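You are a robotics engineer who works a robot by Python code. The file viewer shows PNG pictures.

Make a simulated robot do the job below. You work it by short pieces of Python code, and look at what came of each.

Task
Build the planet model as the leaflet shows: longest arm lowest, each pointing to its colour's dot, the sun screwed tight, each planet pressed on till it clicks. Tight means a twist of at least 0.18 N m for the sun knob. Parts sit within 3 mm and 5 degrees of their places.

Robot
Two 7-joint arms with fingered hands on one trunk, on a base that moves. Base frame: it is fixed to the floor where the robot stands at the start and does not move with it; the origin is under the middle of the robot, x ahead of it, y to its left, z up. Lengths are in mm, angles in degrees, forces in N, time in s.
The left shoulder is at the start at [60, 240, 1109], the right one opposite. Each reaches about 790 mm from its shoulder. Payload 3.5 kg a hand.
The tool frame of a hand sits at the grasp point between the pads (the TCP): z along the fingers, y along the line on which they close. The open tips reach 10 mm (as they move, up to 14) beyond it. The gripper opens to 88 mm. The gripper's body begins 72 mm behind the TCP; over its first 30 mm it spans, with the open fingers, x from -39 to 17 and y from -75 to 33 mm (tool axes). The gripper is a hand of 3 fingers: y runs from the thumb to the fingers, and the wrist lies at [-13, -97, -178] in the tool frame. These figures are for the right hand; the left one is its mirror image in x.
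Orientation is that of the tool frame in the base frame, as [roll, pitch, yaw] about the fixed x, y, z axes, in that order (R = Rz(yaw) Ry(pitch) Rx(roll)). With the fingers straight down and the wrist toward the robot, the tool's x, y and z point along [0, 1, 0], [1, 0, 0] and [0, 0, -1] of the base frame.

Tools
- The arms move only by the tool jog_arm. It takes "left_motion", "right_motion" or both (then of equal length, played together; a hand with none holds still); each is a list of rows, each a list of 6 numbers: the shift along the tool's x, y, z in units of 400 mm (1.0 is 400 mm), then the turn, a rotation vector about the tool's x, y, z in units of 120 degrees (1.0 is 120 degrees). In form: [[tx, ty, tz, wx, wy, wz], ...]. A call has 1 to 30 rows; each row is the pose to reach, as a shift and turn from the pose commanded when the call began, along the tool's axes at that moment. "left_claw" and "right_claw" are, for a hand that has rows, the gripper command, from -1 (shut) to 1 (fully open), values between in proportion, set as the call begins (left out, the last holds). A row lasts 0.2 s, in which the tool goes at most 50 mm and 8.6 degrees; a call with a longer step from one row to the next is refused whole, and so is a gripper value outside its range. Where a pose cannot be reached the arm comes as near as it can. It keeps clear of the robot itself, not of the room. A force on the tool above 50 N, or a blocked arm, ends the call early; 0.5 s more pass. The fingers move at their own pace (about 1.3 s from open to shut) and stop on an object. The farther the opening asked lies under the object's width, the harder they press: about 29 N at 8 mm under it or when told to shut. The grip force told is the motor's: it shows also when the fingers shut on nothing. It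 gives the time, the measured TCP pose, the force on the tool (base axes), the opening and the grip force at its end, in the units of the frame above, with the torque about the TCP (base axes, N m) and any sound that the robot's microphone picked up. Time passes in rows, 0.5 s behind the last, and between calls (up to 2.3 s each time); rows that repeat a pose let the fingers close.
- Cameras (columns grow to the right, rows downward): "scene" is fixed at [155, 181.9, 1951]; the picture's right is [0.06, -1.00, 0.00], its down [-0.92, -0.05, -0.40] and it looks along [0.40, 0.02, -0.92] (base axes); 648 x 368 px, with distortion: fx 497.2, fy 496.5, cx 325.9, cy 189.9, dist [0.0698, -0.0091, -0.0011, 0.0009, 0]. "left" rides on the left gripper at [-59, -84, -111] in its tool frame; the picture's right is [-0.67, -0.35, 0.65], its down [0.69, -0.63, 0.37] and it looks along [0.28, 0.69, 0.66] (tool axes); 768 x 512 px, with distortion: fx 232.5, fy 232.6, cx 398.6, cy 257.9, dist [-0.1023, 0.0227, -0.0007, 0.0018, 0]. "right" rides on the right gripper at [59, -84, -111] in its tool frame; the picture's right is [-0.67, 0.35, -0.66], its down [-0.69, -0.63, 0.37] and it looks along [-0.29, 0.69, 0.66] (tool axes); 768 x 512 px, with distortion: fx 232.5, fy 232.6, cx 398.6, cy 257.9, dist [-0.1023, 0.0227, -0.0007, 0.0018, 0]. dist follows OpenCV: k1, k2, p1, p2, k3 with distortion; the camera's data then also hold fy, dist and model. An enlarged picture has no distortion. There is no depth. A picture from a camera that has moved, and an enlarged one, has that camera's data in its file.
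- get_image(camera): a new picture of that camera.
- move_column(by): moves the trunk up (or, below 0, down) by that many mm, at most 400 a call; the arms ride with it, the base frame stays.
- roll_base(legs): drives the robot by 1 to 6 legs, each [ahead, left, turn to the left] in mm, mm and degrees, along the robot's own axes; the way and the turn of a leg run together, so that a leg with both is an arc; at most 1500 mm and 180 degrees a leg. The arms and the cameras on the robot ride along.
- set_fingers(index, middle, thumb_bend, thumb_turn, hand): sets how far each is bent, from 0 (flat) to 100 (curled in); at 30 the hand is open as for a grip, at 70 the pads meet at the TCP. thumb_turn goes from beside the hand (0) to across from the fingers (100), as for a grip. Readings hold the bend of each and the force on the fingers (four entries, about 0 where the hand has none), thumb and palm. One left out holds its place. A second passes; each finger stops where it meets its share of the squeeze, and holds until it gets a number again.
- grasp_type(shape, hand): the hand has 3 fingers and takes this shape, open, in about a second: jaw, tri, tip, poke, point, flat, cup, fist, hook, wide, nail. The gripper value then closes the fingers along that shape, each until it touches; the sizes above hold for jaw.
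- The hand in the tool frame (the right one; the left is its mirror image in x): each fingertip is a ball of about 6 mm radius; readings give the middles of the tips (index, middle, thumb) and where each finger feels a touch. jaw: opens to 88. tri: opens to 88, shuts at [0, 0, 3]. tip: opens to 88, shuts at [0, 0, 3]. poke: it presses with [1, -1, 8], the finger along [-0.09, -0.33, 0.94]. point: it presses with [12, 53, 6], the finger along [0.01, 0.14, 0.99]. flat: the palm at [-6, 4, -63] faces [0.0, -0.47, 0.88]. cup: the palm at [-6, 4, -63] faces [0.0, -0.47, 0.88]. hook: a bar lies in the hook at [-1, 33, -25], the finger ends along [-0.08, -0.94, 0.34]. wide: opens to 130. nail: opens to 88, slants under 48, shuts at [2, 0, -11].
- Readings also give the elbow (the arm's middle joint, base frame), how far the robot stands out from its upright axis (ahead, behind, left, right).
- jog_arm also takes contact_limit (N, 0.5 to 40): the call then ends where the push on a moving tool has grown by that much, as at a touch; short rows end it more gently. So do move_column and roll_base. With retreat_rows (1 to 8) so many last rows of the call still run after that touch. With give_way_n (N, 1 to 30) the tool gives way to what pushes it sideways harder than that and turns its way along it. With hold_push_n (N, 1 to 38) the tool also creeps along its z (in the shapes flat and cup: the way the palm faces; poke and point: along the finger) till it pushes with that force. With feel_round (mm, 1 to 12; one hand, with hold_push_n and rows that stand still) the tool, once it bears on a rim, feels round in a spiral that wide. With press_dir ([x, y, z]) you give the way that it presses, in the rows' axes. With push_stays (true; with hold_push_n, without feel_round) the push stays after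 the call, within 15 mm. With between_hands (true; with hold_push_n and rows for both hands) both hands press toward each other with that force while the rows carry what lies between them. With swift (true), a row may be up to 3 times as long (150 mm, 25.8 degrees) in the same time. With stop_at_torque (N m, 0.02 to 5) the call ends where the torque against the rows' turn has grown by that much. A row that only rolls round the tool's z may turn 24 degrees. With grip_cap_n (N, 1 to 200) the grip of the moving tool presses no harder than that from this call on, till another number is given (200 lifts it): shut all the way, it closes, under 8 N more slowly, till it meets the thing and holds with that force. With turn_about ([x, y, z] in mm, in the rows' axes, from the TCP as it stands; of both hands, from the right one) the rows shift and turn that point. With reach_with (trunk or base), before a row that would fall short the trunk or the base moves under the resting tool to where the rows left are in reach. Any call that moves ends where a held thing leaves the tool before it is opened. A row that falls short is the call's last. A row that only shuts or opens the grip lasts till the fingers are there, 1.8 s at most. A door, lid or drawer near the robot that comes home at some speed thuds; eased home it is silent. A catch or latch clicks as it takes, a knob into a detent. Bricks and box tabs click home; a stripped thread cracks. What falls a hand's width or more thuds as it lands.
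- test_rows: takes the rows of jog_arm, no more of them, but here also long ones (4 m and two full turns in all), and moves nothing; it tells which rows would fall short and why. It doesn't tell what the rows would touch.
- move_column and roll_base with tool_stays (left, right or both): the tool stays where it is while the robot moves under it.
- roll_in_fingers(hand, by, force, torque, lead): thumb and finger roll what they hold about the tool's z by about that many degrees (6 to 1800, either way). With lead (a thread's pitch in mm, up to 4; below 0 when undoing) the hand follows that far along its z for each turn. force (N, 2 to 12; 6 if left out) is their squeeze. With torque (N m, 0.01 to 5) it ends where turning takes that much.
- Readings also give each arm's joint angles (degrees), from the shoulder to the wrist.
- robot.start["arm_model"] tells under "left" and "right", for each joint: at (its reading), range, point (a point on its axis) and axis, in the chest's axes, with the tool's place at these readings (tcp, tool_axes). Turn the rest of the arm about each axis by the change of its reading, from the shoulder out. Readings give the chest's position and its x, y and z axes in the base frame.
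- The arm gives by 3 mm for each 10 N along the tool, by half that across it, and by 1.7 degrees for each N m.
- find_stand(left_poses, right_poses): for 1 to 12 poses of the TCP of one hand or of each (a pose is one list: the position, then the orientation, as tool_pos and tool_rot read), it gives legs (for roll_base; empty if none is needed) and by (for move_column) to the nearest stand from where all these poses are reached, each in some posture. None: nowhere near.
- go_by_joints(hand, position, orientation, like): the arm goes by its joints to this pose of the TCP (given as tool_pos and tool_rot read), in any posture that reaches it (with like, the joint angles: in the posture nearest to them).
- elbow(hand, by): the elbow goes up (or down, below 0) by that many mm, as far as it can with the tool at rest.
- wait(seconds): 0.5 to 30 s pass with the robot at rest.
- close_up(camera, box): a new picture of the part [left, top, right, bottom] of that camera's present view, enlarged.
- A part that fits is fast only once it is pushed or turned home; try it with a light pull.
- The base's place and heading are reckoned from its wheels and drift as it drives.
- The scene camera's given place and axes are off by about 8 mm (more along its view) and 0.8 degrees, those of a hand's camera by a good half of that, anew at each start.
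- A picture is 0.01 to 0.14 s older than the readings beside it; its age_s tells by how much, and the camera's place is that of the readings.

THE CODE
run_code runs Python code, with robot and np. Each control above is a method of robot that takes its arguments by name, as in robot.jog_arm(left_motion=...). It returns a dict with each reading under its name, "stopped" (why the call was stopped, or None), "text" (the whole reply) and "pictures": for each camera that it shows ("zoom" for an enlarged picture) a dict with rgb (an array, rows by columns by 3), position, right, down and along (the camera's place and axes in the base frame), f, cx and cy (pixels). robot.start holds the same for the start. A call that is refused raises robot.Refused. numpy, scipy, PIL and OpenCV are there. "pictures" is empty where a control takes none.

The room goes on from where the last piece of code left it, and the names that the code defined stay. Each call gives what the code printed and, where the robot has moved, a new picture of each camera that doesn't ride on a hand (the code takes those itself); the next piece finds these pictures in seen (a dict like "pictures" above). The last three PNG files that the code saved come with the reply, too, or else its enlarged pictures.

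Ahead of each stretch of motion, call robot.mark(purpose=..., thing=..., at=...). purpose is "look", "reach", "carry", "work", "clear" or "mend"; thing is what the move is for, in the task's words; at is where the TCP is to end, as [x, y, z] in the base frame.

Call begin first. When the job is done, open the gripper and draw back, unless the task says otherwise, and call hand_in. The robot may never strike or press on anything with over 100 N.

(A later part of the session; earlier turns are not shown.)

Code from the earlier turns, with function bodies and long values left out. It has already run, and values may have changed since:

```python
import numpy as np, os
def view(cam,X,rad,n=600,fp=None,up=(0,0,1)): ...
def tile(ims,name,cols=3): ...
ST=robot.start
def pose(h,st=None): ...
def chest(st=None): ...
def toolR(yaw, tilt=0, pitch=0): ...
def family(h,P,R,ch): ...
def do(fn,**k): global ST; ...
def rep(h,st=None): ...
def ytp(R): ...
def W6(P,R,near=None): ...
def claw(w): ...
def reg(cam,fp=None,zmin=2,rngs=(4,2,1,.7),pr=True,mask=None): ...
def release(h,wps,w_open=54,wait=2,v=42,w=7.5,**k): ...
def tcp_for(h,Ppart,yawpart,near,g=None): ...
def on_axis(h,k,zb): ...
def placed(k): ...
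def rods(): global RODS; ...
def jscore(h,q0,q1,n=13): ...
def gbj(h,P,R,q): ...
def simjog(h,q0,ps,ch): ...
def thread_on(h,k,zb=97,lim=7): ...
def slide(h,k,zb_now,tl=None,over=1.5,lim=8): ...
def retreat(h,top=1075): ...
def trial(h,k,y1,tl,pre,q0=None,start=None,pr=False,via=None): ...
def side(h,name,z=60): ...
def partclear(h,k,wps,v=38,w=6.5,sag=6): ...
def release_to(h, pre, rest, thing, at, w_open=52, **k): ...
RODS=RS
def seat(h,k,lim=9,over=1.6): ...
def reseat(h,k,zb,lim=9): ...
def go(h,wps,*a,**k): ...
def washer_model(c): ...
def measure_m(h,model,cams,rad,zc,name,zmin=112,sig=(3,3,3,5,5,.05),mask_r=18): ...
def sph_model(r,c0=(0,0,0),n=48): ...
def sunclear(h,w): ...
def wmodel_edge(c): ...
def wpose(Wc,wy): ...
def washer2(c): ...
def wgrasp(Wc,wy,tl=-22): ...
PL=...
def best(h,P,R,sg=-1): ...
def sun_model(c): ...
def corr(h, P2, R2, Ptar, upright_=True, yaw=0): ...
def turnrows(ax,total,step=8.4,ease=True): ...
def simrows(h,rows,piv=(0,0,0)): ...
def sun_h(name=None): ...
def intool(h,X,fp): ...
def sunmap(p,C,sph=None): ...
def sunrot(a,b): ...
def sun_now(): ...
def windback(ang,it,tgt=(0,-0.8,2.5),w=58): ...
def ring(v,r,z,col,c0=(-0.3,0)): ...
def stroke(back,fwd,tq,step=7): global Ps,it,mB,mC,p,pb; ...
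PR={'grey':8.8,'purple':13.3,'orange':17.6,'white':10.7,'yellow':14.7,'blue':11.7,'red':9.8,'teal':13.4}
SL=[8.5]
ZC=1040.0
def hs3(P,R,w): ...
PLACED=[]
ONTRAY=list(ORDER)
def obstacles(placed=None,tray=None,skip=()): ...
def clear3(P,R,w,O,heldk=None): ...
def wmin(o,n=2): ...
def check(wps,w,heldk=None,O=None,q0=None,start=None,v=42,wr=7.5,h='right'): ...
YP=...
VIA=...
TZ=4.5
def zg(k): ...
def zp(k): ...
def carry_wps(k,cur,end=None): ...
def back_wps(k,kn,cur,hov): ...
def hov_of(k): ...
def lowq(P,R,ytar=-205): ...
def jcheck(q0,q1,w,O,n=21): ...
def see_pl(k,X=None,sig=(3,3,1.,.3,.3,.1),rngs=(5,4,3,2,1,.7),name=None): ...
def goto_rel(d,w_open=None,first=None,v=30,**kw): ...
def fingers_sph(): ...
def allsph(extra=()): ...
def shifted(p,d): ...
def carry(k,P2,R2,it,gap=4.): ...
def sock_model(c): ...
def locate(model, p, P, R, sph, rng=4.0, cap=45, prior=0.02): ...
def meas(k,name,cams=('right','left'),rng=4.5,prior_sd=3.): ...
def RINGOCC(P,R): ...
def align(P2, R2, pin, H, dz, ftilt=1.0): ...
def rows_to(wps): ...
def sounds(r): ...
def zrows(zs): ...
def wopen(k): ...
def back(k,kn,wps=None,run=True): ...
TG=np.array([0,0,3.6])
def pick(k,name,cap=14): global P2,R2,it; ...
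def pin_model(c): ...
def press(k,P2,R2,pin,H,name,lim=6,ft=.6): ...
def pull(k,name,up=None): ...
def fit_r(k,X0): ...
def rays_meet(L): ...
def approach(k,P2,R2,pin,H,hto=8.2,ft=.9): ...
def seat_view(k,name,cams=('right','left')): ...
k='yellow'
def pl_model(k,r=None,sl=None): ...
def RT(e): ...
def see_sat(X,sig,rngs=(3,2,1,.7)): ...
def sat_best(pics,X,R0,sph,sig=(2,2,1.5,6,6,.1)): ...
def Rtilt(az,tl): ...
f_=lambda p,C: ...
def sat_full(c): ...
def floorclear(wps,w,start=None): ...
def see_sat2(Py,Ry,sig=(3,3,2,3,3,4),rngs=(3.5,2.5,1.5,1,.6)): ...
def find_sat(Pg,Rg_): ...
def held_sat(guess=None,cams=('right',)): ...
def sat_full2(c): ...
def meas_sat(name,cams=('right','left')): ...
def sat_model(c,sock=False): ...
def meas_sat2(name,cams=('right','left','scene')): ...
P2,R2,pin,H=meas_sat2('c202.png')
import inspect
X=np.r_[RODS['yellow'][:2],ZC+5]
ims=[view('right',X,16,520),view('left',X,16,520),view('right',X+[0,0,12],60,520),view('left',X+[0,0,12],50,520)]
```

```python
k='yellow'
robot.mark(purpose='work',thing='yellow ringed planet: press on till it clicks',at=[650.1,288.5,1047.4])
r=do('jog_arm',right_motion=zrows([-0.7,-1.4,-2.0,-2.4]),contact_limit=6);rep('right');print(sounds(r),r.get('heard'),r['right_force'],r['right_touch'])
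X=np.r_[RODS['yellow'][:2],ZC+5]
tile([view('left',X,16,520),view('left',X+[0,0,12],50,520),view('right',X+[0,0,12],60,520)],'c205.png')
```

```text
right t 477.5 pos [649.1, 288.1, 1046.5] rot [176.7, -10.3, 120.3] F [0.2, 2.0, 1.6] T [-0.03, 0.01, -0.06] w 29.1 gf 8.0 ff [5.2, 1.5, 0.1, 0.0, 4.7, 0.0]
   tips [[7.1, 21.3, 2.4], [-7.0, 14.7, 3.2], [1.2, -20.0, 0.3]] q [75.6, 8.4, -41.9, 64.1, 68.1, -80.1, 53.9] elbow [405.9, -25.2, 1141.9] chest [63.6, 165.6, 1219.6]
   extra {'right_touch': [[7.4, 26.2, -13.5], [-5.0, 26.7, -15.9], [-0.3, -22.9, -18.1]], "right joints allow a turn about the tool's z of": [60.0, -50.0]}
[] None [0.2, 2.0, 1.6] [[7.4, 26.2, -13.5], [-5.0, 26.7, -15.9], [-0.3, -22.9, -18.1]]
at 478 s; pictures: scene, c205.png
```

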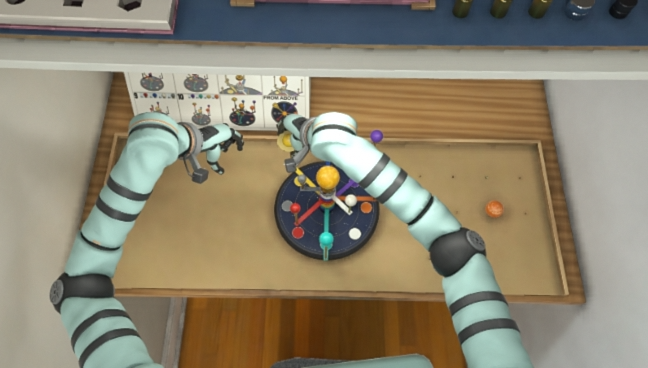

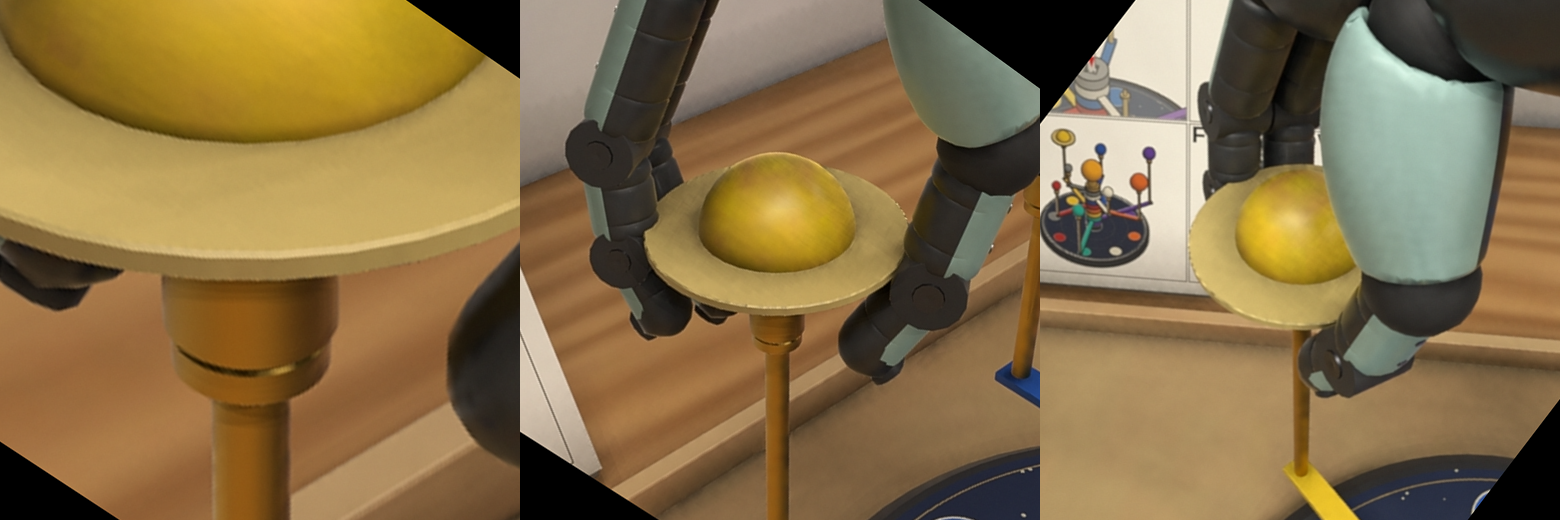

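```python
Pt,Rt=pose('right')
def brows(ds):
    Pt,Rt=pose('right');return [list(Rt.T@np.array(d,float)/400)+[0,0,0] for d in ds]
r=do('jog_arm',right_motion=brows([[0,0,0],[0.1,0.2,-0.2],[0.2,0.4,-0.8],[0.3,0.6,-1.4],[0.4,0.7,-2.0]]),right_claw=-1,grip_cap_n=18,contact_limit=6);rep('right');print(sounds(r),r.get('heard'),r['right_force'],r['right_touch'])
tile([view('left',X,16,520),view('left',X+[0,0,12],50,520),view('right',X+[0,0,12],60,520)],'c206.png')
```

```text
right t 478.8 pos [651.2, 289.2, 1043.7] rot [176.5, -10.5, 120.3] F [-1.7, 0.0, 0.2] T [0.03, -0.05, -0.06] w 25.9 gf 17.6 ff [13.3, 7.1, 0.0, 0.0, 20.7, 0.0]
   tips [[7.0, 19.2, 2.6], [-7.7, 11.0, 2.0], [-0.2, -17.0, 0.0]] q [75.5, 8.2, -42.0, 63.7, 67.6, -79.4, 53.6] elbow [405.1, -25.0, 1141.4] chest [63.3, 165.0, 1219.6]
   extra {'right_touch': [[6.2, 26.2, -15.8], [-5.6, 26.8, -17.6], [0.3, -23.3, -20.7]], "right joints allow a turn about the tool's z of": [60.0, -50.0]}
[] None [-1.7, 0.0, 0.2] [[6.2, 26.2, -15.8], [-5.6, 26.8, -17.6], [0.3, -23.3, -20.7]]
at 479 s; pictures: scene, c206.png
```

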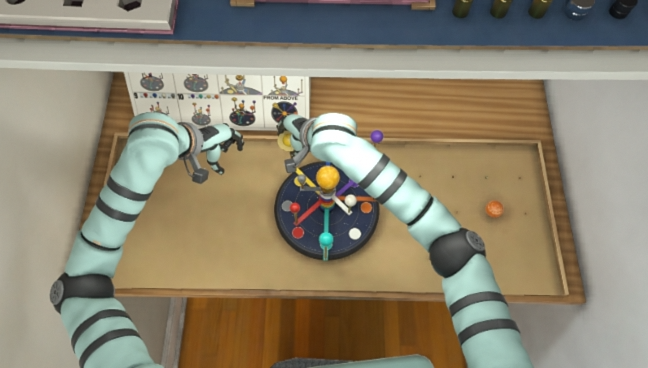

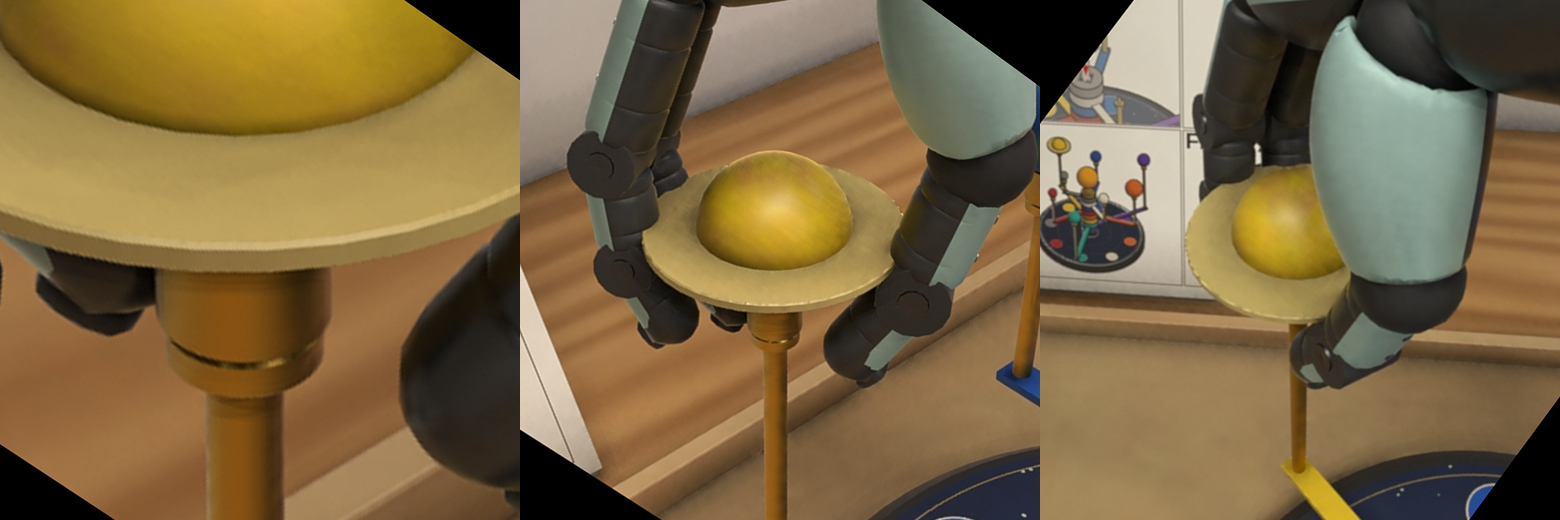

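```python
ims=[view('left',np.r_[RODS[c][:2],ZC+3],12,520) for c in ['yellow','grey','red','blue']]+[view('right',np.r_[RODS[c][:2],ZC+3],12,520) for c in ['grey','blue']]
tile(ims,'c207.png')
print(RODS,PR,SL)
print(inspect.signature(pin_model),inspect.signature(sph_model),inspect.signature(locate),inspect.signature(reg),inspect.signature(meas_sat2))
```

```text
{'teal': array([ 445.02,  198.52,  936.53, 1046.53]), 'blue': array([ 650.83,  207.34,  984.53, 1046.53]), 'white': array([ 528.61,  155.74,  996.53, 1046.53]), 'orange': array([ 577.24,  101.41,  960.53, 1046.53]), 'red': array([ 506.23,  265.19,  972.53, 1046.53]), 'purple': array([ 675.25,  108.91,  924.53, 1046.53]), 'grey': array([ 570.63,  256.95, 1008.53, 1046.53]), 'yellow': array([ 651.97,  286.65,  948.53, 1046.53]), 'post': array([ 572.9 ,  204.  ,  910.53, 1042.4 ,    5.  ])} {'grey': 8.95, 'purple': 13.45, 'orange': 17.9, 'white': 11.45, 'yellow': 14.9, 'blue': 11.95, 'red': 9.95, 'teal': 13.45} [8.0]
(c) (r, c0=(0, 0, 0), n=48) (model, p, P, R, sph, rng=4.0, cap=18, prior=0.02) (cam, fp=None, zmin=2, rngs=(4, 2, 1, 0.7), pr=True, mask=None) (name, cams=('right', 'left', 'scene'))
at 479 s; pictures: c207.png
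```

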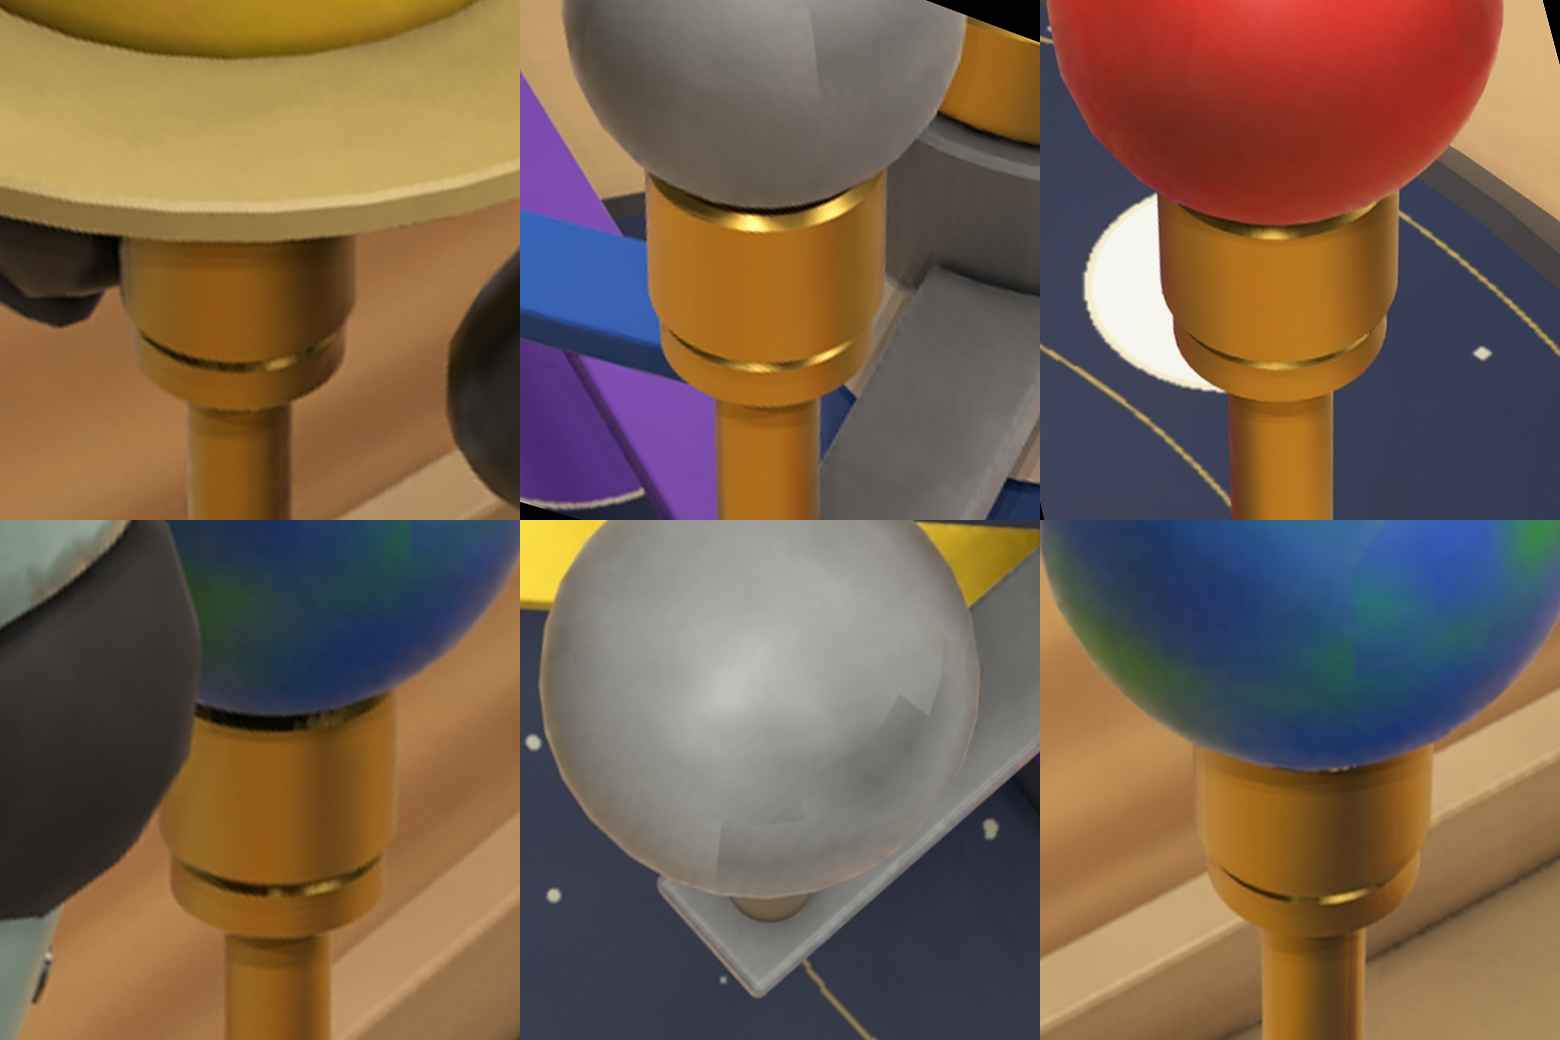

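```python
robot.mark(purpose='work',thing='yellow ringed planet: light pull to check it',at=[650.6,289,1047])
r=do('jog_arm',right_motion=brows([[-0.3,0,0.7],[-0.5,0,1.4],[-0.6,0,2.0],[-0.6,0,2.5],[-0.6,0,2.5],[-0.6,0,2.5]]),grip_cap_n=10,contact_limit=3.5);rep('right');print(sounds(r),r.get('heard'),r['right_force'],r.get('right_mean force'),r['right_touch'])
tile([view('left',np.r_[RODS['yellow'][:2],ZC+3],12,520),view('left',X+[0,0,12],50,520),view('right',X+[0,0,12],60,520)],'c208.png')
```

```text
right t 480.1 pos [648.9, 288.8, 1045.1] rot [176.6, -10.5, 120.2] F [-0.9, -1.0, -2.7] T [0.05, -0.01, 0.01] w 25.7 gf 10.5 ff [8.4, 3.5, 0.1, 0.0, 12.4, 0.0]
   tips [[6.1, 20.0, 3.0], [-7.2, 12.5, 3.6], [0.1, -19.4, 1.9]] q [75.7, 8.3, -41.9, 64.2, 67.9, -80.1, 54.1] elbow [405.1, -25.0, 1141.4] chest [63.7, 165.1, 1219.6]
   extra {'left_mean force': [-0.23, 0.03, 0.13], 'right_mean force': [-0.94, -0.3, -2.22], 'right_touch': [[7.5, 26.3, -15.5], [-4.7, 26.1, -16.5], [-0.6, -23.0, -18.7]], "right joints allow a turn about the tool's z of": [60.0, -50.0]}
[] None [-0.9, -1.0, -2.7] [-0.94, -0.3, -2.22] [[7.5, 26.3, -15.5], [-4.7, 26.1, -16.5], [-0.6, -23.0, -18.7]]
at 480 s; pictures: scene, c208.png
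```

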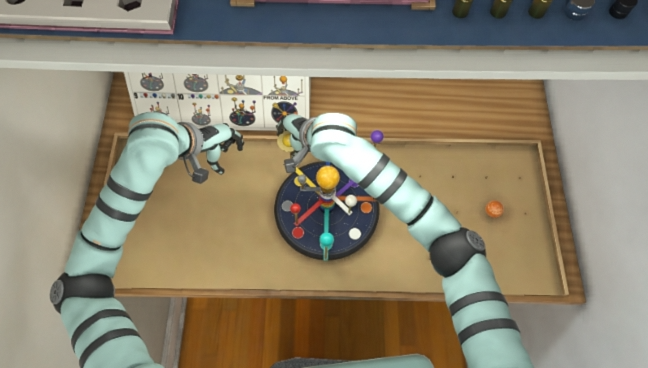

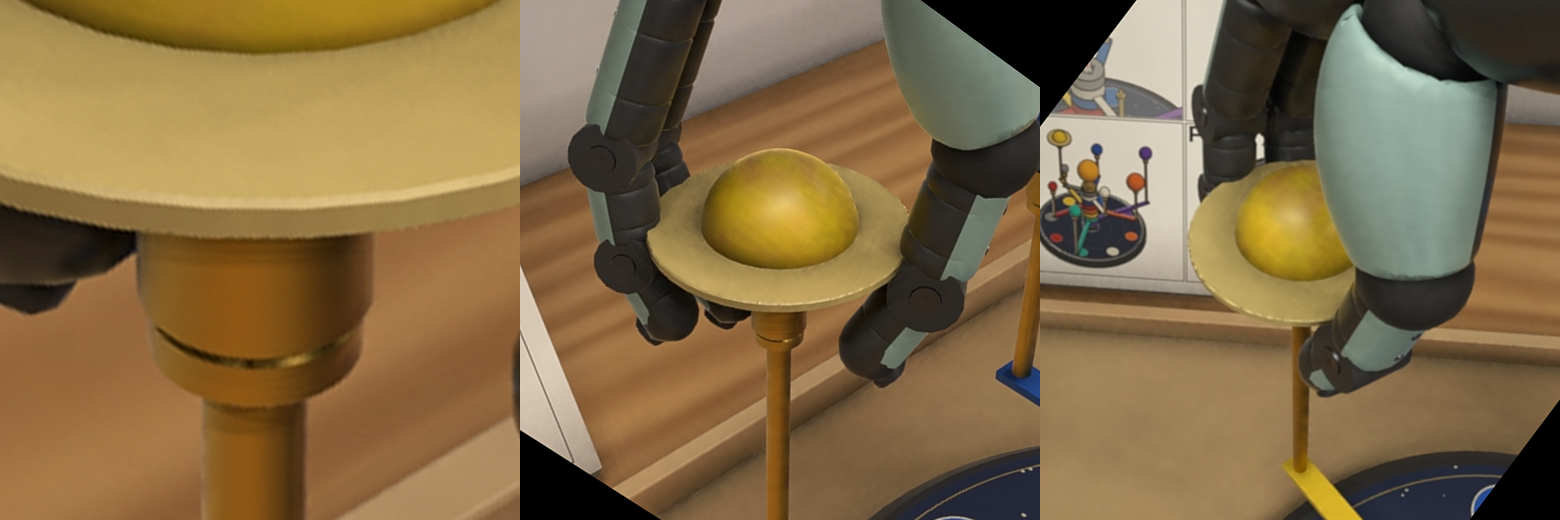

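```python
Pt,Rt=pose('right')
DT=np.r_[RODS['yellow'][:2],ZC+8+2*14.9]
tgt=DT+[0,0,6+6]-Rt@[-0.7,1,3]
d=tgt-Pt;print(tgt,d)
robot.mark(purpose='work',thing='yellow ringed planet: press on from above till it clicks',at=[float(x) for x in tgt-[0,0,8]])
rows=brows([[0,0,-1],[0,0,-1.2],[0,0,-1.2],[0,0,-1.2],[0,0,4],[0.3*d[0],0,16],[0.7*d[0],0.4*d[1],31],[d[0],0.9*d[1],43],d])
r=do('jog_arm',right_motion=rows,right_claw=claw(66));rep('right');print(sounds(r))
tile([view('left',np.r_[RODS['yellow'][:2],ZC+3],12,520),view('left',X+[0,0,25],50,520),view('right',X+[0,0,25],60,520)],'c209.png')
```

```text
[ 650.87  286.19 1092.81] [ 1.97 -2.61 47.71]
right t 482.3 pos [651.6, 286.4, 1094.0] rot [176.6, -10.5, 120.3] F [-0.3, -0.4, -0.5] T [0.0, 0.0, 0.01] w 64.0 gf 0.1 ff [0.0, 0.0, 0.0, 0.0, 0.0, 0.1]
   tips [[6.1, 38.9, 2.8], [-8.0, 39.3, 3.2], [-1.1, -39.8, 1.7]] q [80.3, 9.3, -39.3, 64.1, 72.7, -85.6, 55.7] elbow [412.2, -24.5, 1169.9] chest [63.6, 165.2, 1219.6]
   extra {"right joints allow a turn about the tool's z of": [60.0, -50.0]}
[]
at 482 s; pictures: scene, c209.png
```

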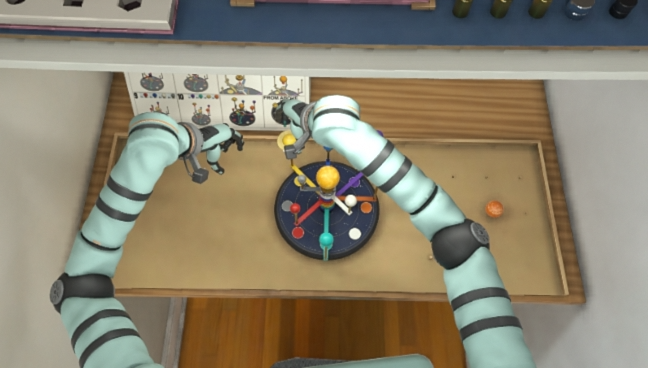

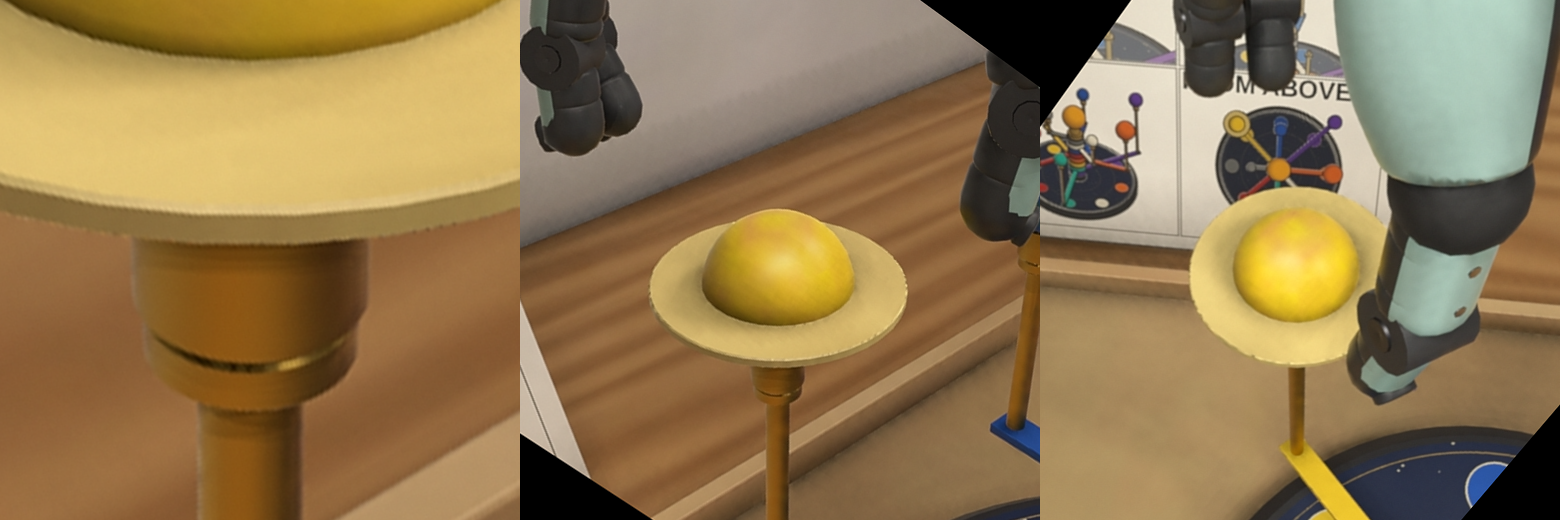

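```python
r=do('jog_arm',right_motion=brows([[0,0,0]]*3+[[0,0,-0.5],[0,0,-1.5],[0,0,-3.5],[0,0,-5.5],[0,0,-7],[0,0,-8],[0,0,-8.8],[0,0,-9.5],[0,0,-10.2]]),right_claw=-1,grip_cap_n=12,contact_limit=4.5);rep('right');print(sounds(r),r.get('heard'))
tile([view('left',np.r_[RODS['yellow'][:2],ZC+3],12,520),view('left',X+[0,0,25],40,520),view('right',X+[0,0,25],45,520)],'c210.png')
```

```text
right t 487.6 pos [651.9, 286.1, 1084.5] rot [176.6, -10.4, 120.3] F [0.4, 0.6, 1.7] T [0.0, 0.0, -0.02] w 0.0 gf 5.5 ff [0.0, 0.1, 0.1, 0.0, 0.0, 0.0]
   tips [[8.2, 1.9, 2.7], [-6.9, -0.4, 3.1], [1.2, -3.8, 2.0]] q [79.3, 9.1, -39.7, 64.1, 71.7, -84.6, 55.2] elbow [411.5, -22.0, 1162.4] chest [63.4, 165.2, 1219.6]
   extra {"right joints allow a turn about the tool's z of": [60.0, -50.0]}
[] None
at 488 s; pictures: scene, c210.png
```

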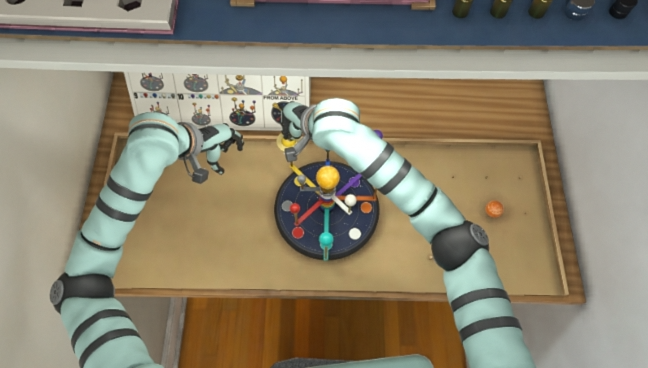

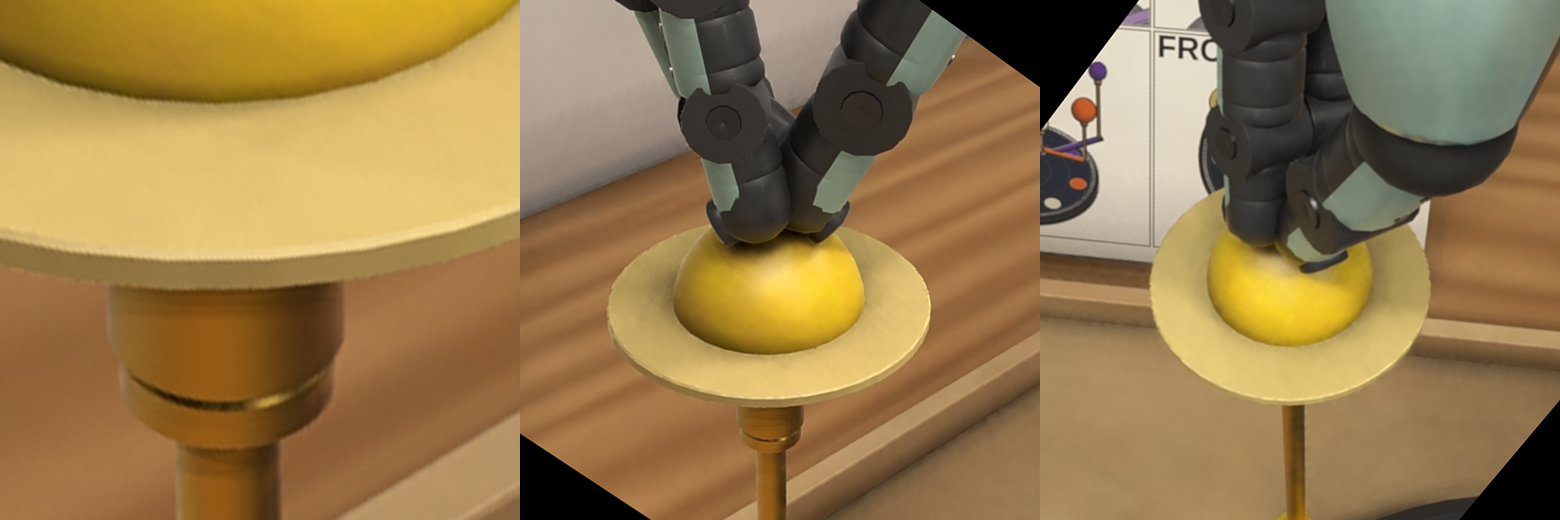

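```python
r=do('jog_arm',right_motion=brows([[0.2,0.2,-0.7],[0.4,0.4,-1.4],[0.5,0.5,-2.0],[0.6,0.6,-2.5]]),contact_limit=4);rep('right');print(sounds(r),r.get('heard'))
tile([view('left',np.r_[RODS['yellow'][:2],ZC+3],12,520),view('left',X+[0,0,25],40,520),view('right',X+[0,0,25],45,520)],'c211.png')
```

```text
right t 488.9 pos [652.7, 286.8, 1082.8] rot [176.5, -10.5, 120.3] F [0.9, 0.2, 4.0] T [0.04, -0.05, 0.02] w 0.0 gf 5.5 ff [0.0, 0.0, 0.0, 0.1, 0.0, 0.0]
   tips [[6.7, 2.0, 2.8], [-7.4, -1.4, 3.1], [1.2, -3.8, 2.0]] q [79.3, 8.9, -39.7, 63.6, 71.5, -84.1, 54.8] elbow [409.3, -21.6, 1160.6] chest [63.2, 165.3, 1219.6]
   extra {"right joints allow a turn about the tool's z of": [60.0, -50.0]}
[] None
at 489 s; pictures: scene, c211.png
```

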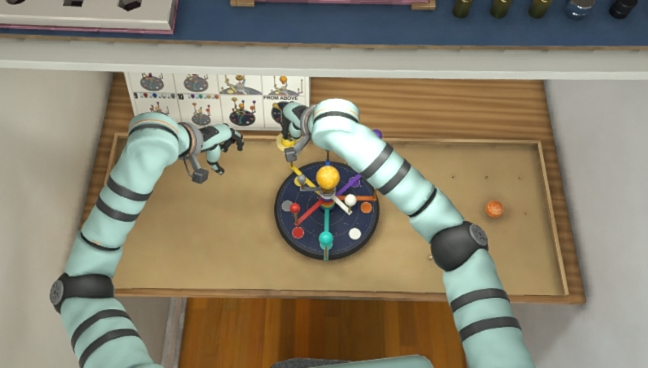

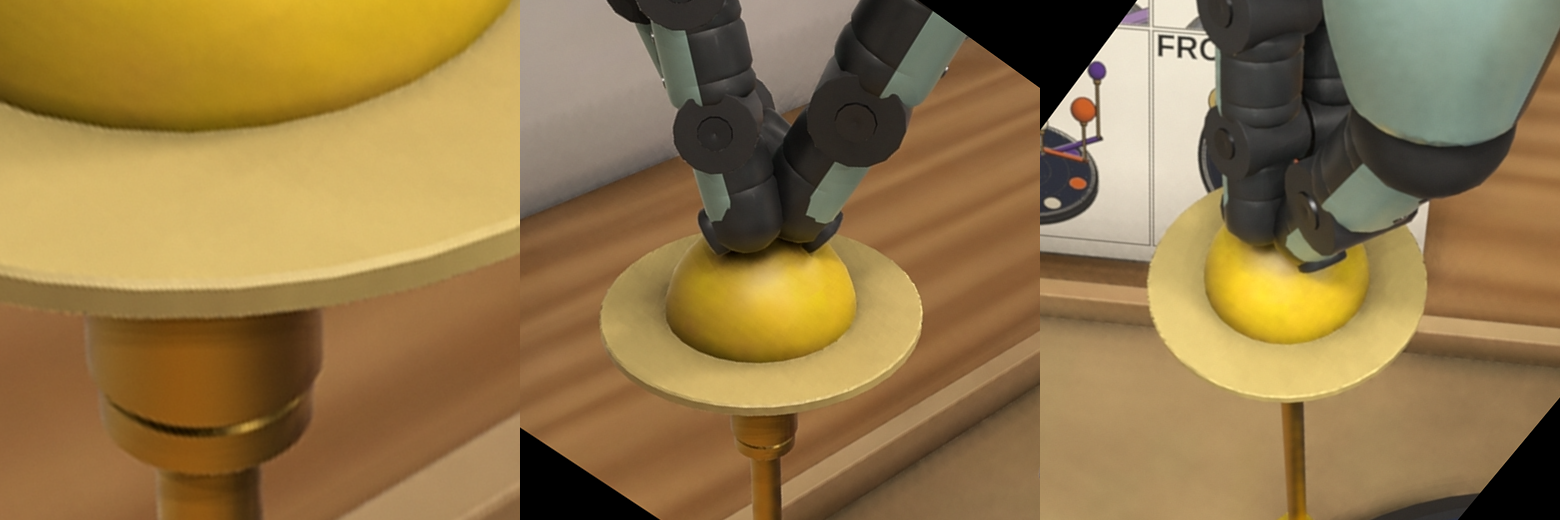

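```python
if 'yellow' not in PLACED: PLACED.append('yellow')
print(PLACED,ONTRAY,VIA['yellow'],VIA['orange'],YP['orange'],PL['orange'],wopen('orange'),zg('orange'))
Pt,Rt=pose('right');cur=W6(Pt,Rt);print(cur,hov_of('orange'))
print(np.round(back_wps('yellow','orange',cur,hov_of('orange')),1))
q,ep=back('yellow','orange',run=False);print(q)
```

```text
['red', 'blue', 'white', 'grey', 'purple', 'teal', 'yellow'] ['orange'] [[720, 30, 1050], [735, 120, 1090], [715, 215, 1098], [680, 270, 1092]] [[582, -20, 1050]] (10, 30) (589, -173) 48.8 919.6999999999999
[ 652.7  286.8 1082.8   30.3   10.5   -3.5] [ 589.  -173.   959.6   10.     0.     0. ]
[[ 652.7  286.8 1113.7   30.3   10.5   -3.5]
 [ 680.   270.  1098.    29.     9.8   -3.3]
 [ 715.   215.  1104.    26.5    8.6   -2.9]
 [ 735.   120.  1096.    22.9    6.7   -2.2]
 [ 620.8  -56.5 1060.    15.     2.6   -0.9]
 [ 589.  -167.   989.6   10.     0.     0. ]
 [ 589.  -173.   959.6   10.     0.     0. ]]
{'n': 17, 'arm': -31, 'jm': 31, 'hand': 63, 'J6': 80, 'body': 267, 'obs': [('pyellow', 10), ('ppurple', 17), ('pblue', 24)], 'E': [237, -316, 1085], 'q': [29, 59, -18, 102, 75, -80, 43]}
[ 28.66  58.6  -18.05 102.18  75.19 -80.34  42.92]
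at 489 s; pictures: none, as the robot has not moved
```

```python
tops={'a':[cur+[0,0,18,0,0,0],np.r_[668,262,1122,28,9,-3]],
      'b':[cur+[0,0,18,0,0,0],np.r_[680,262,1110,29,9,-3],np.r_[705,205,1108,26,7,-2],np.r_[700,120,1108,21,4,-1],np.r_[680,70,1100,17,2,0]],
      'c':[cur+[0,0,18,0,0,0],np.r_[675,262,1116,29,9,-3],np.r_[690,205,1116,26,7,-2]]}
O1=obstacles(skip=('ryellow',));Q1={}
for n,t in tops.items():
    Q1[n],ep1,d=check(t,49,None,O1);print(n,d)
for yp in[(10,30),(0,30),(-10,25),(20,35)]:
    YP['orange']=yp;hv=hov_of('orange');hv[2]+=4;f=family('right',hv[:3],toolR(*hv[3:]),chest())[-1]
    for i in np.where((f['E'][:,2]<1100)&(f['E'][:,1]<-195)&(f['E'][:,1]>-245)&(f['sc']>0))[0]:
        q=f['q'][i];print(yp,q.round(),f['E'][i].round())
        for n in tops: print('   ',n,jcheck(Q1[n],q,49,O1))
        g=np.r_[PL['orange'],zg('orange'),hv[3:]];O=obstacles(tray=[],skip=('rorange',))
        q,ep,d1=check([g],49,None,O,q,(hv[:3],toolR(*hv[3:])))
        q,ep,d=check(carry_wps('orange',g),36,'orange',O,q,ep);print('      ',d1['arm'],d)
```

```text
a {'n': 4, 'arm': 19, 'jm': 31, 'hand': 46, 'J6': 83, 'body': 267, 'obs': [('pyellow', 3), ('pgrey', 46), ('sun', 52)], 'E': [417, -26, 1188], 'q': [84, 11, -38, 61, 75, -88, 55]}
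b {'n': 8, 'arm': 27, 'jm': 31, 'hand': 54, 'J6': 84, 'body': 267, 'obs': [('pyellow', 4), ('ppurple', 22), ('pblue', 31)], 'E': [403, -156, 1159], 'q': [71, 33, -35, 81, 80, -101, 61]}
c {'n': 5, 'arm': 22, 'jm': 31, 'hand': 49, 'J6': 83, 'body': 267, 'obs': [('pyellow', 4), ('pblue', 33), ('pgrey', 47)], 'E': [420, -57, 1184], 'q': [81, 16, -36, 62, 77, -90, 52]}
(10, 30) [  26.   33.    6.  102.   69. -106.   34.] [ 248. -231.  999.]
    a {'dev': 45, 'arm': 19, 'hand': 46, 'obs': [('ppurple', 8), ('rpurple', 13), ('pblue', 13)], 'zmin': 963}
    b {'dev': 17, 'arm': 32, 'hand': 52, 'obs': [('torange', 30), ('ppurple', 30), ('rpurple', 50)], 'zmin': 963}
    c {'dev': 36, 'arm': 22, 'hand': 49, 'obs': [('ppurple', -1), ('rpurple', 13), ('torange', 30)], 'zmin': 963}
       58 {'n': 11, 'arm': 55, 'jm': 33, 'hand': 82, 'J6': 98, 'body': 233, 'obs': [('pwhite', 45), ('ppurple', 50), ('sun', 56)], 'E': [368, -121, 1062], 'q': [55, 19, -19, 106, 82, -129, 65]}
(10, 30) [  27.   26.   12.  102.   67. -112.   31.] [ 255. -200.  984.]
    a {'dev': 41, 'arm': 19, 'hand': 46, 'obs': [('ppurple', 7), ('rpurple', 10), ('pblue', 14)], 'zmin': 963}
    b {'dev': 14, 'arm': 32, 'hand': 52, 'obs': [('ppurple', 29), ('torange', 30), ('rpurple', 49)], 'zmin': 963}
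    c {'dev': 31, 'arm': 22, 'hand': 49, 'obs': [('ppurple', 0), ('rpurple', 17), ('torange', 30)], 'zmin': 963}
       55 {'n': 11, 'arm': 52, 'jm': 24, 'hand': 82, 'J6': 103, 'body': 213, 'obs': [('pwhite', 45), ('ppurple', 50), ('sun', 56)], 'E': [360, -87, 1044], 'q': [53, 12, -13, 105, 80, -137, 63]}
(0, 30) [  26.   30.    6.  104.   62. -109.   44.] [ 249. -218.  991.]
    a {'dev': 45, 'arm': 19, 'hand': 46, 'obs': [('ppurple', 8), ('pblue', 13), ('rpurple', 15)], 'zmin': 963}
    b {'dev': 18, 'arm': 32, 'hand': 52, 'obs': [('torange', 30), ('ppurple', 30), ('rpurple', 50)], 'zmin': 963}
    c {'dev': 36, 'arm': 22, 'hand': 49, 'obs': [('ppurple', -2), ('rpurple', 13), ('torange', 30)], 'zmin': 963}
       62 {'n': 11, 'arm': 55, 'jm': 29, 'hand': 82, 'J6': 101, 'body': 224, 'obs': [('pwhite', 45), ('ppurple', 50), ('sun', 56)], 'E': [364, -104, 1052], 'q': [53, 15, -16, 106, 81, -133, 64]}
(-10, 25) [  26.   34.    0.  106.   59. -110.   59.] [ 249. -233. 1001.]
    a {'dev': 48, 'arm': 19, 'hand': 46, 'obs': [('ppurple', 7), ('pblue', 12), ('rpurple', 14)], 'zmin': 963}
    b {'dev': 21, 'arm': 32, 'hand': 52, 'obs': [('torange', 30), ('ppurple', 31), ('rpurple', 51)], 'zmin': 963}
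    c {'dev': 39, 'arm': 22, 'hand': 49, 'obs': [('ppurple', -2), ('rpurple', 11), ('torange', 30)], 'zmin': 963}
       55 {'n': 11, 'arm': 57, 'jm': 29, 'hand': 84, 'J6': 101, 'body': 238, 'obs': [('pwhite', 45), ('ppurple', 49), ('rwhite', 58)], 'E': [368, -113, 1059], 'q': [54, 18, -19, 106, 80, -132, 71]}
(-10, 25) [  27.   27.    6.  106.   55. -114.   54.] [ 253. -201.  984.]
    a {'dev': 45, 'arm': 19, 'hand': 46, 'obs': [('ppurple', 9), ('pblue', 11), ('rpurple', 17)], 'zmin': 963}
    b {'dev': 19, 'arm': 32, 'hand': 52, 'obs': [('torange', 30), ('ppurple', 30), ('rpurple', 50)], 'zmin': 963}
    c {'dev': 36, 'arm': 22, 'hand': 49, 'obs': [('ppurple', -1), ('rpurple', 14), ('torange', 30)], 'zmin': 963}
       58 {'n': 11, 'arm': 48, 'jm': 20, 'hand': 84, 'J6': 104, 'body': 216, 'obs': [('pwhite', 45), ('ppurple', 49), ('rwhite', 58)], 'E': [356, -74, 1039], 'q': [52, 9, -12, 106, 77, -141, 68]}
(20, 35) [  27.   36.    6.   99.   77. -104.   23.] [ 249. -241. 1007.]
    a {'dev': 44, 'arm': 19, 'hand': 46, 'obs': [('ppurple', 5), ('rpurple', 12), ('pblue', 14)], 'zmin': 963}
    b {'dev': 17, 'arm': 32, 'hand': 52, 'obs': [('torange', 30), ('ppurple', 30), ('rpurple', 50)], 'zmin': 963}
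    c {'dev': 35, 'arm': 22, 'hand': 49, 'obs': [('ppurple', -2), ('rpurple', 14), ('torange', 28)], 'zmin': 963}
       48 {'n': 11, 'arm': 49, 'jm': 35, 'hand': 80, 'J6': 97, 'body': 241, 'obs': [('pwhite', 45), ('ppurple', 51), ('sun', 54)], 'E': [371, -136, 1071], 'q': [56, 23, -21, 105, 85, -123, 59]}
(20, 35) [  28.   29.   12.   99.   74. -111.   21.] [ 257. -212.  992.]
    a {'dev': 40, 'arm': 19, 'hand': 46, 'obs': [('ppurple', 6), ('rpurple', 9), ('pblue', 16)], 'zmin': 963}
    b {'dev': 13, 'arm': 32, 'hand': 52, 'obs': [('ppurple', 29), ('torange', 30), ('rpurple', 49)], 'zmin': 963}
    c {'dev': 31, 'arm': 22, 'hand': 49, 'obs': [('ppurple', 0), ('rpurple', 16), ('torange', 29)], 'zmin': 963}
       56 {'n': 11, 'arm': 53, 'jm': 31, 'hand': 80, 'J6': 103, 'body': 223, 'obs': [('pwhite', 45), ('ppurple', 51), ('sun', 54)], 'E': [365, -108, 1053], 'q': [54, 16, -15, 105, 83, -131, 58]}
at 489 s; pictures: none, as the robot has not moved
```

```python
k='orange';YP[k]=(10,30);hv=hov_of(k);hv[2]+=4
top=[cur+[0,0,19,0,0,0],np.r_[678,262,1112,29,9,-3],np.r_[703,205,1109,26,7,-2],np.r_[700,120,1108,21,4,-1],np.r_[680,70,1100,17,2,0]]
q1,ep1,d=check(top,49,None,O1);print(d);assert d['arm']>22
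robot.mark(purpose='reach',thing='orange planet (after drawing off the yellow one)',at=[float(PL[k][0]),float(PL[k][1]),float(zg(k))])
r=release('right',top,w_open=wopen(k),wait=0);rep('right');print(sounds(r))
f=family('right',hv[:3],toolR(*hv[3:]),chest())[-1];ok=np.where((f['E'][:,2]<1100)&(f['sc']>0))[0];i=ok[np.abs(f['E'][ok,1]+225).argmin()];qs=f['q'][i]
jc=jcheck(np.array(ST['right_joint angles']),qs,49,obstacles());print(qs.round(),jc);assert r['stopped'] is None and jc['arm']>25 and jc['obs'][0][1]>20
r=gbj('right',hv[:3],toolR(*hv[3:]),qs)
P2,R2,it,o1=see_pl(k,sig=(3,3,1.5,.3,.3,.1));rr,C=fit_r(k,P2)
tile([o1,view('left',np.r_[RODS['yellow'][:2],1055],35,520),view('left',np.r_[RODS['yellow'][:2],ZC+3],12,520)],'c212.png')
```

```text
{'n': 8, 'arm': 27, 'jm': 31, 'hand': 54, 'J6': 84, 'body': 267, 'obs': [('pyellow', 4), ('ppurple', 22), ('pblue', 31)], 'E': [403, -156, 1159], 'q': [71, 33, -35, 81, 80, -101, 61]}
right t 491.0 pos [680.9, 68.2, 1098.4] rot [-179.9, -2.0, 106.8] F [-0.2, 0.1, 0.1] T [0.01, -0.05, 0.0] w 47.4 gf 0.1 ff [0.0, 0.0, 0.1, 0.0, 0.0, 0.1]
   tips [[7.2, 30.0, 3.4], [-8.3, 29.6, 2.8], [-0.5, -32.0, 3.7]] q [71.4, 34.1, -35.9, 81.9, 81.1, -100.4, 61.7] elbow [402.7, -161.8, 1163.9] chest [63.6, 164.3, 1217.9]
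   extra {"right joints allow a turn about the tool's z of": [100.0, -80.0]}
[]
[  26.   33.    6.  103.   70. -106.   34.] {'dev': 17, 'arm': 32, 'hand': 52, 'obs': [('torange', 30), ('ppurple', 31), ('rpurple', 51)], 'zmin': 963}
right t 493.3 pos [588.9, -173.3, 963.3] rot [179.9, 0.2, 99.9] F [-1.2, 0.1, 0.0] T [0.02, -0.02, 0.0] w 47.4 gf 0.1 ff [0.0, 0.0, 0.0, 0.0, 0.1, 0.0]
   tips [[7.2, 30.0, 3.4], [-8.3, 29.6, 2.8], [-0.5, -32.0, 3.7]] q [25.6, 35.4, 4.5, 103.1, 70.3, -104.5, 35.4] elbow [246.3, -240.4, 1004.4] chest [62.2, 163.7, 1219.3]
   asked [  26.   33.    6.  103.   70. -106.   34.] [578.0, 251.0, 514.0, 473.0]
orange [ 585.1  -169.55  922.93] tilt [ 0. -0.] [(38, 33)] sd [0.27 0.12 0.45] in tool [ 5.17 -3.63 40.5 ] cam [  58.52  -87.44 -117.1 ]
radius 17.9 -> 18.940327318353994 [(45, 43)]
at 493 s; pictures: scene, c212.png
```

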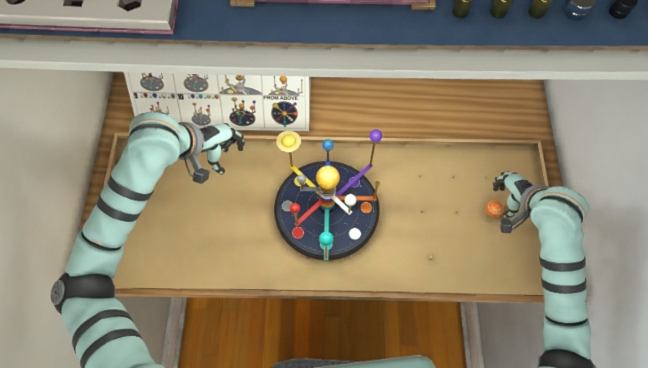

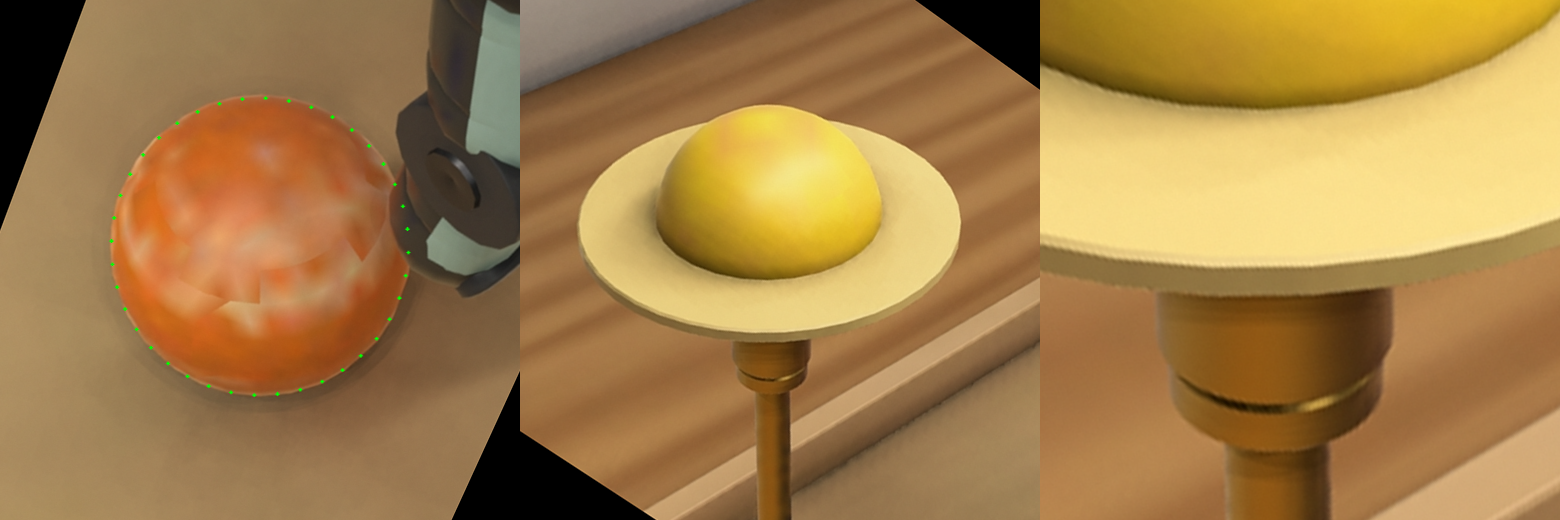

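```python
PR['orange']=18.9
P2,R2,it,o1=see_pl(k,sig=(3,3,1.5,.3,.3,.1));rr,C=fit_r(k,P2);print(C,zg(k),TG,TZ,wopen(k))
tile([o1,view('scene',np.r_[PL[k],916],40,520,up=(1,0,0))],'c213.png')
```

```text
orange [ 589.6  -171.47  915.36] tilt [-0.  0.] [(37, 36)] sd [0.24 0.11 0.43] in tool [ 2.53  0.46 48.09] cam [  58.52  -87.44 -117.1 ]
radius 18.9 -> 18.980059992434562 [(45, 43)]
[ 589.87 -171.64  914.98] 920.6999999999999 [0.  0.  3.6] 4.5 50.8
at 493 s; pictures: c213.png
```

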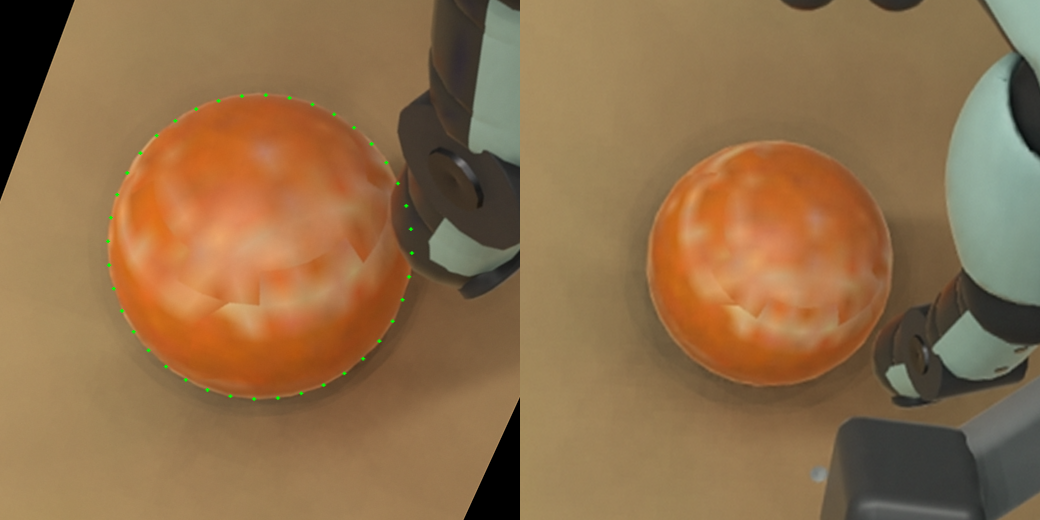

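```python
PR['orange']=18.95
r=pick(k,'c214.png')
```

```text
orange [ 588.67 -171.96  915.6 ] tilt [-0.04  0.02] [(32, 28)] sd [0.32 0.11 0.39] in tool [-0.13 -0.29  3.25] cam [  57.58  -87.84 -117.3 ]
centre by [-0.13 -0.29 -0.35]
right t 496.3 pos [588.6, -170.2, 919.0] rot [179.9, 0.2, 99.9] F [0.1, -0.3, 1.6] T [-0.02, -0.02, -0.01] w 29.6 gf 14.0 ff [6.8, 5.8, 0.0, 0.0, 12.5, 0.1]
   tips [[7.1, 21.2, 2.8], [-6.3, 21.1, 3.3], [-0.6, -22.7, 2.1]] q [22.4, 32.8, 3.0, 100.0, 63.9, -96.0, 29.4] elbow [226.3, -230.3, 988.0] chest [61.9, 163.8, 1219.4]
   extra {'left_mean force': [0.13, -0.08, 0.04], 'right_mean force': [-0.09, -0.33, 0.92], 'right_touch': [[6.8, 18.1, 3.8], [-6.3, 17.3, 3.4], [0.7, -18.1, 3.9]], "right joints allow a turn about the tool's z of": [150.0, -260.0]}
orange [ 589.26 -171.29  915.74] tilt [-0.08 -0.17] [(29, 25)] sd [0.38 0.12 0.43] in tool [0.64 0.4  3.61] cam [  57.38  -87.85 -117.3 ]
at 496 s; pictures: scene, c214.png
```

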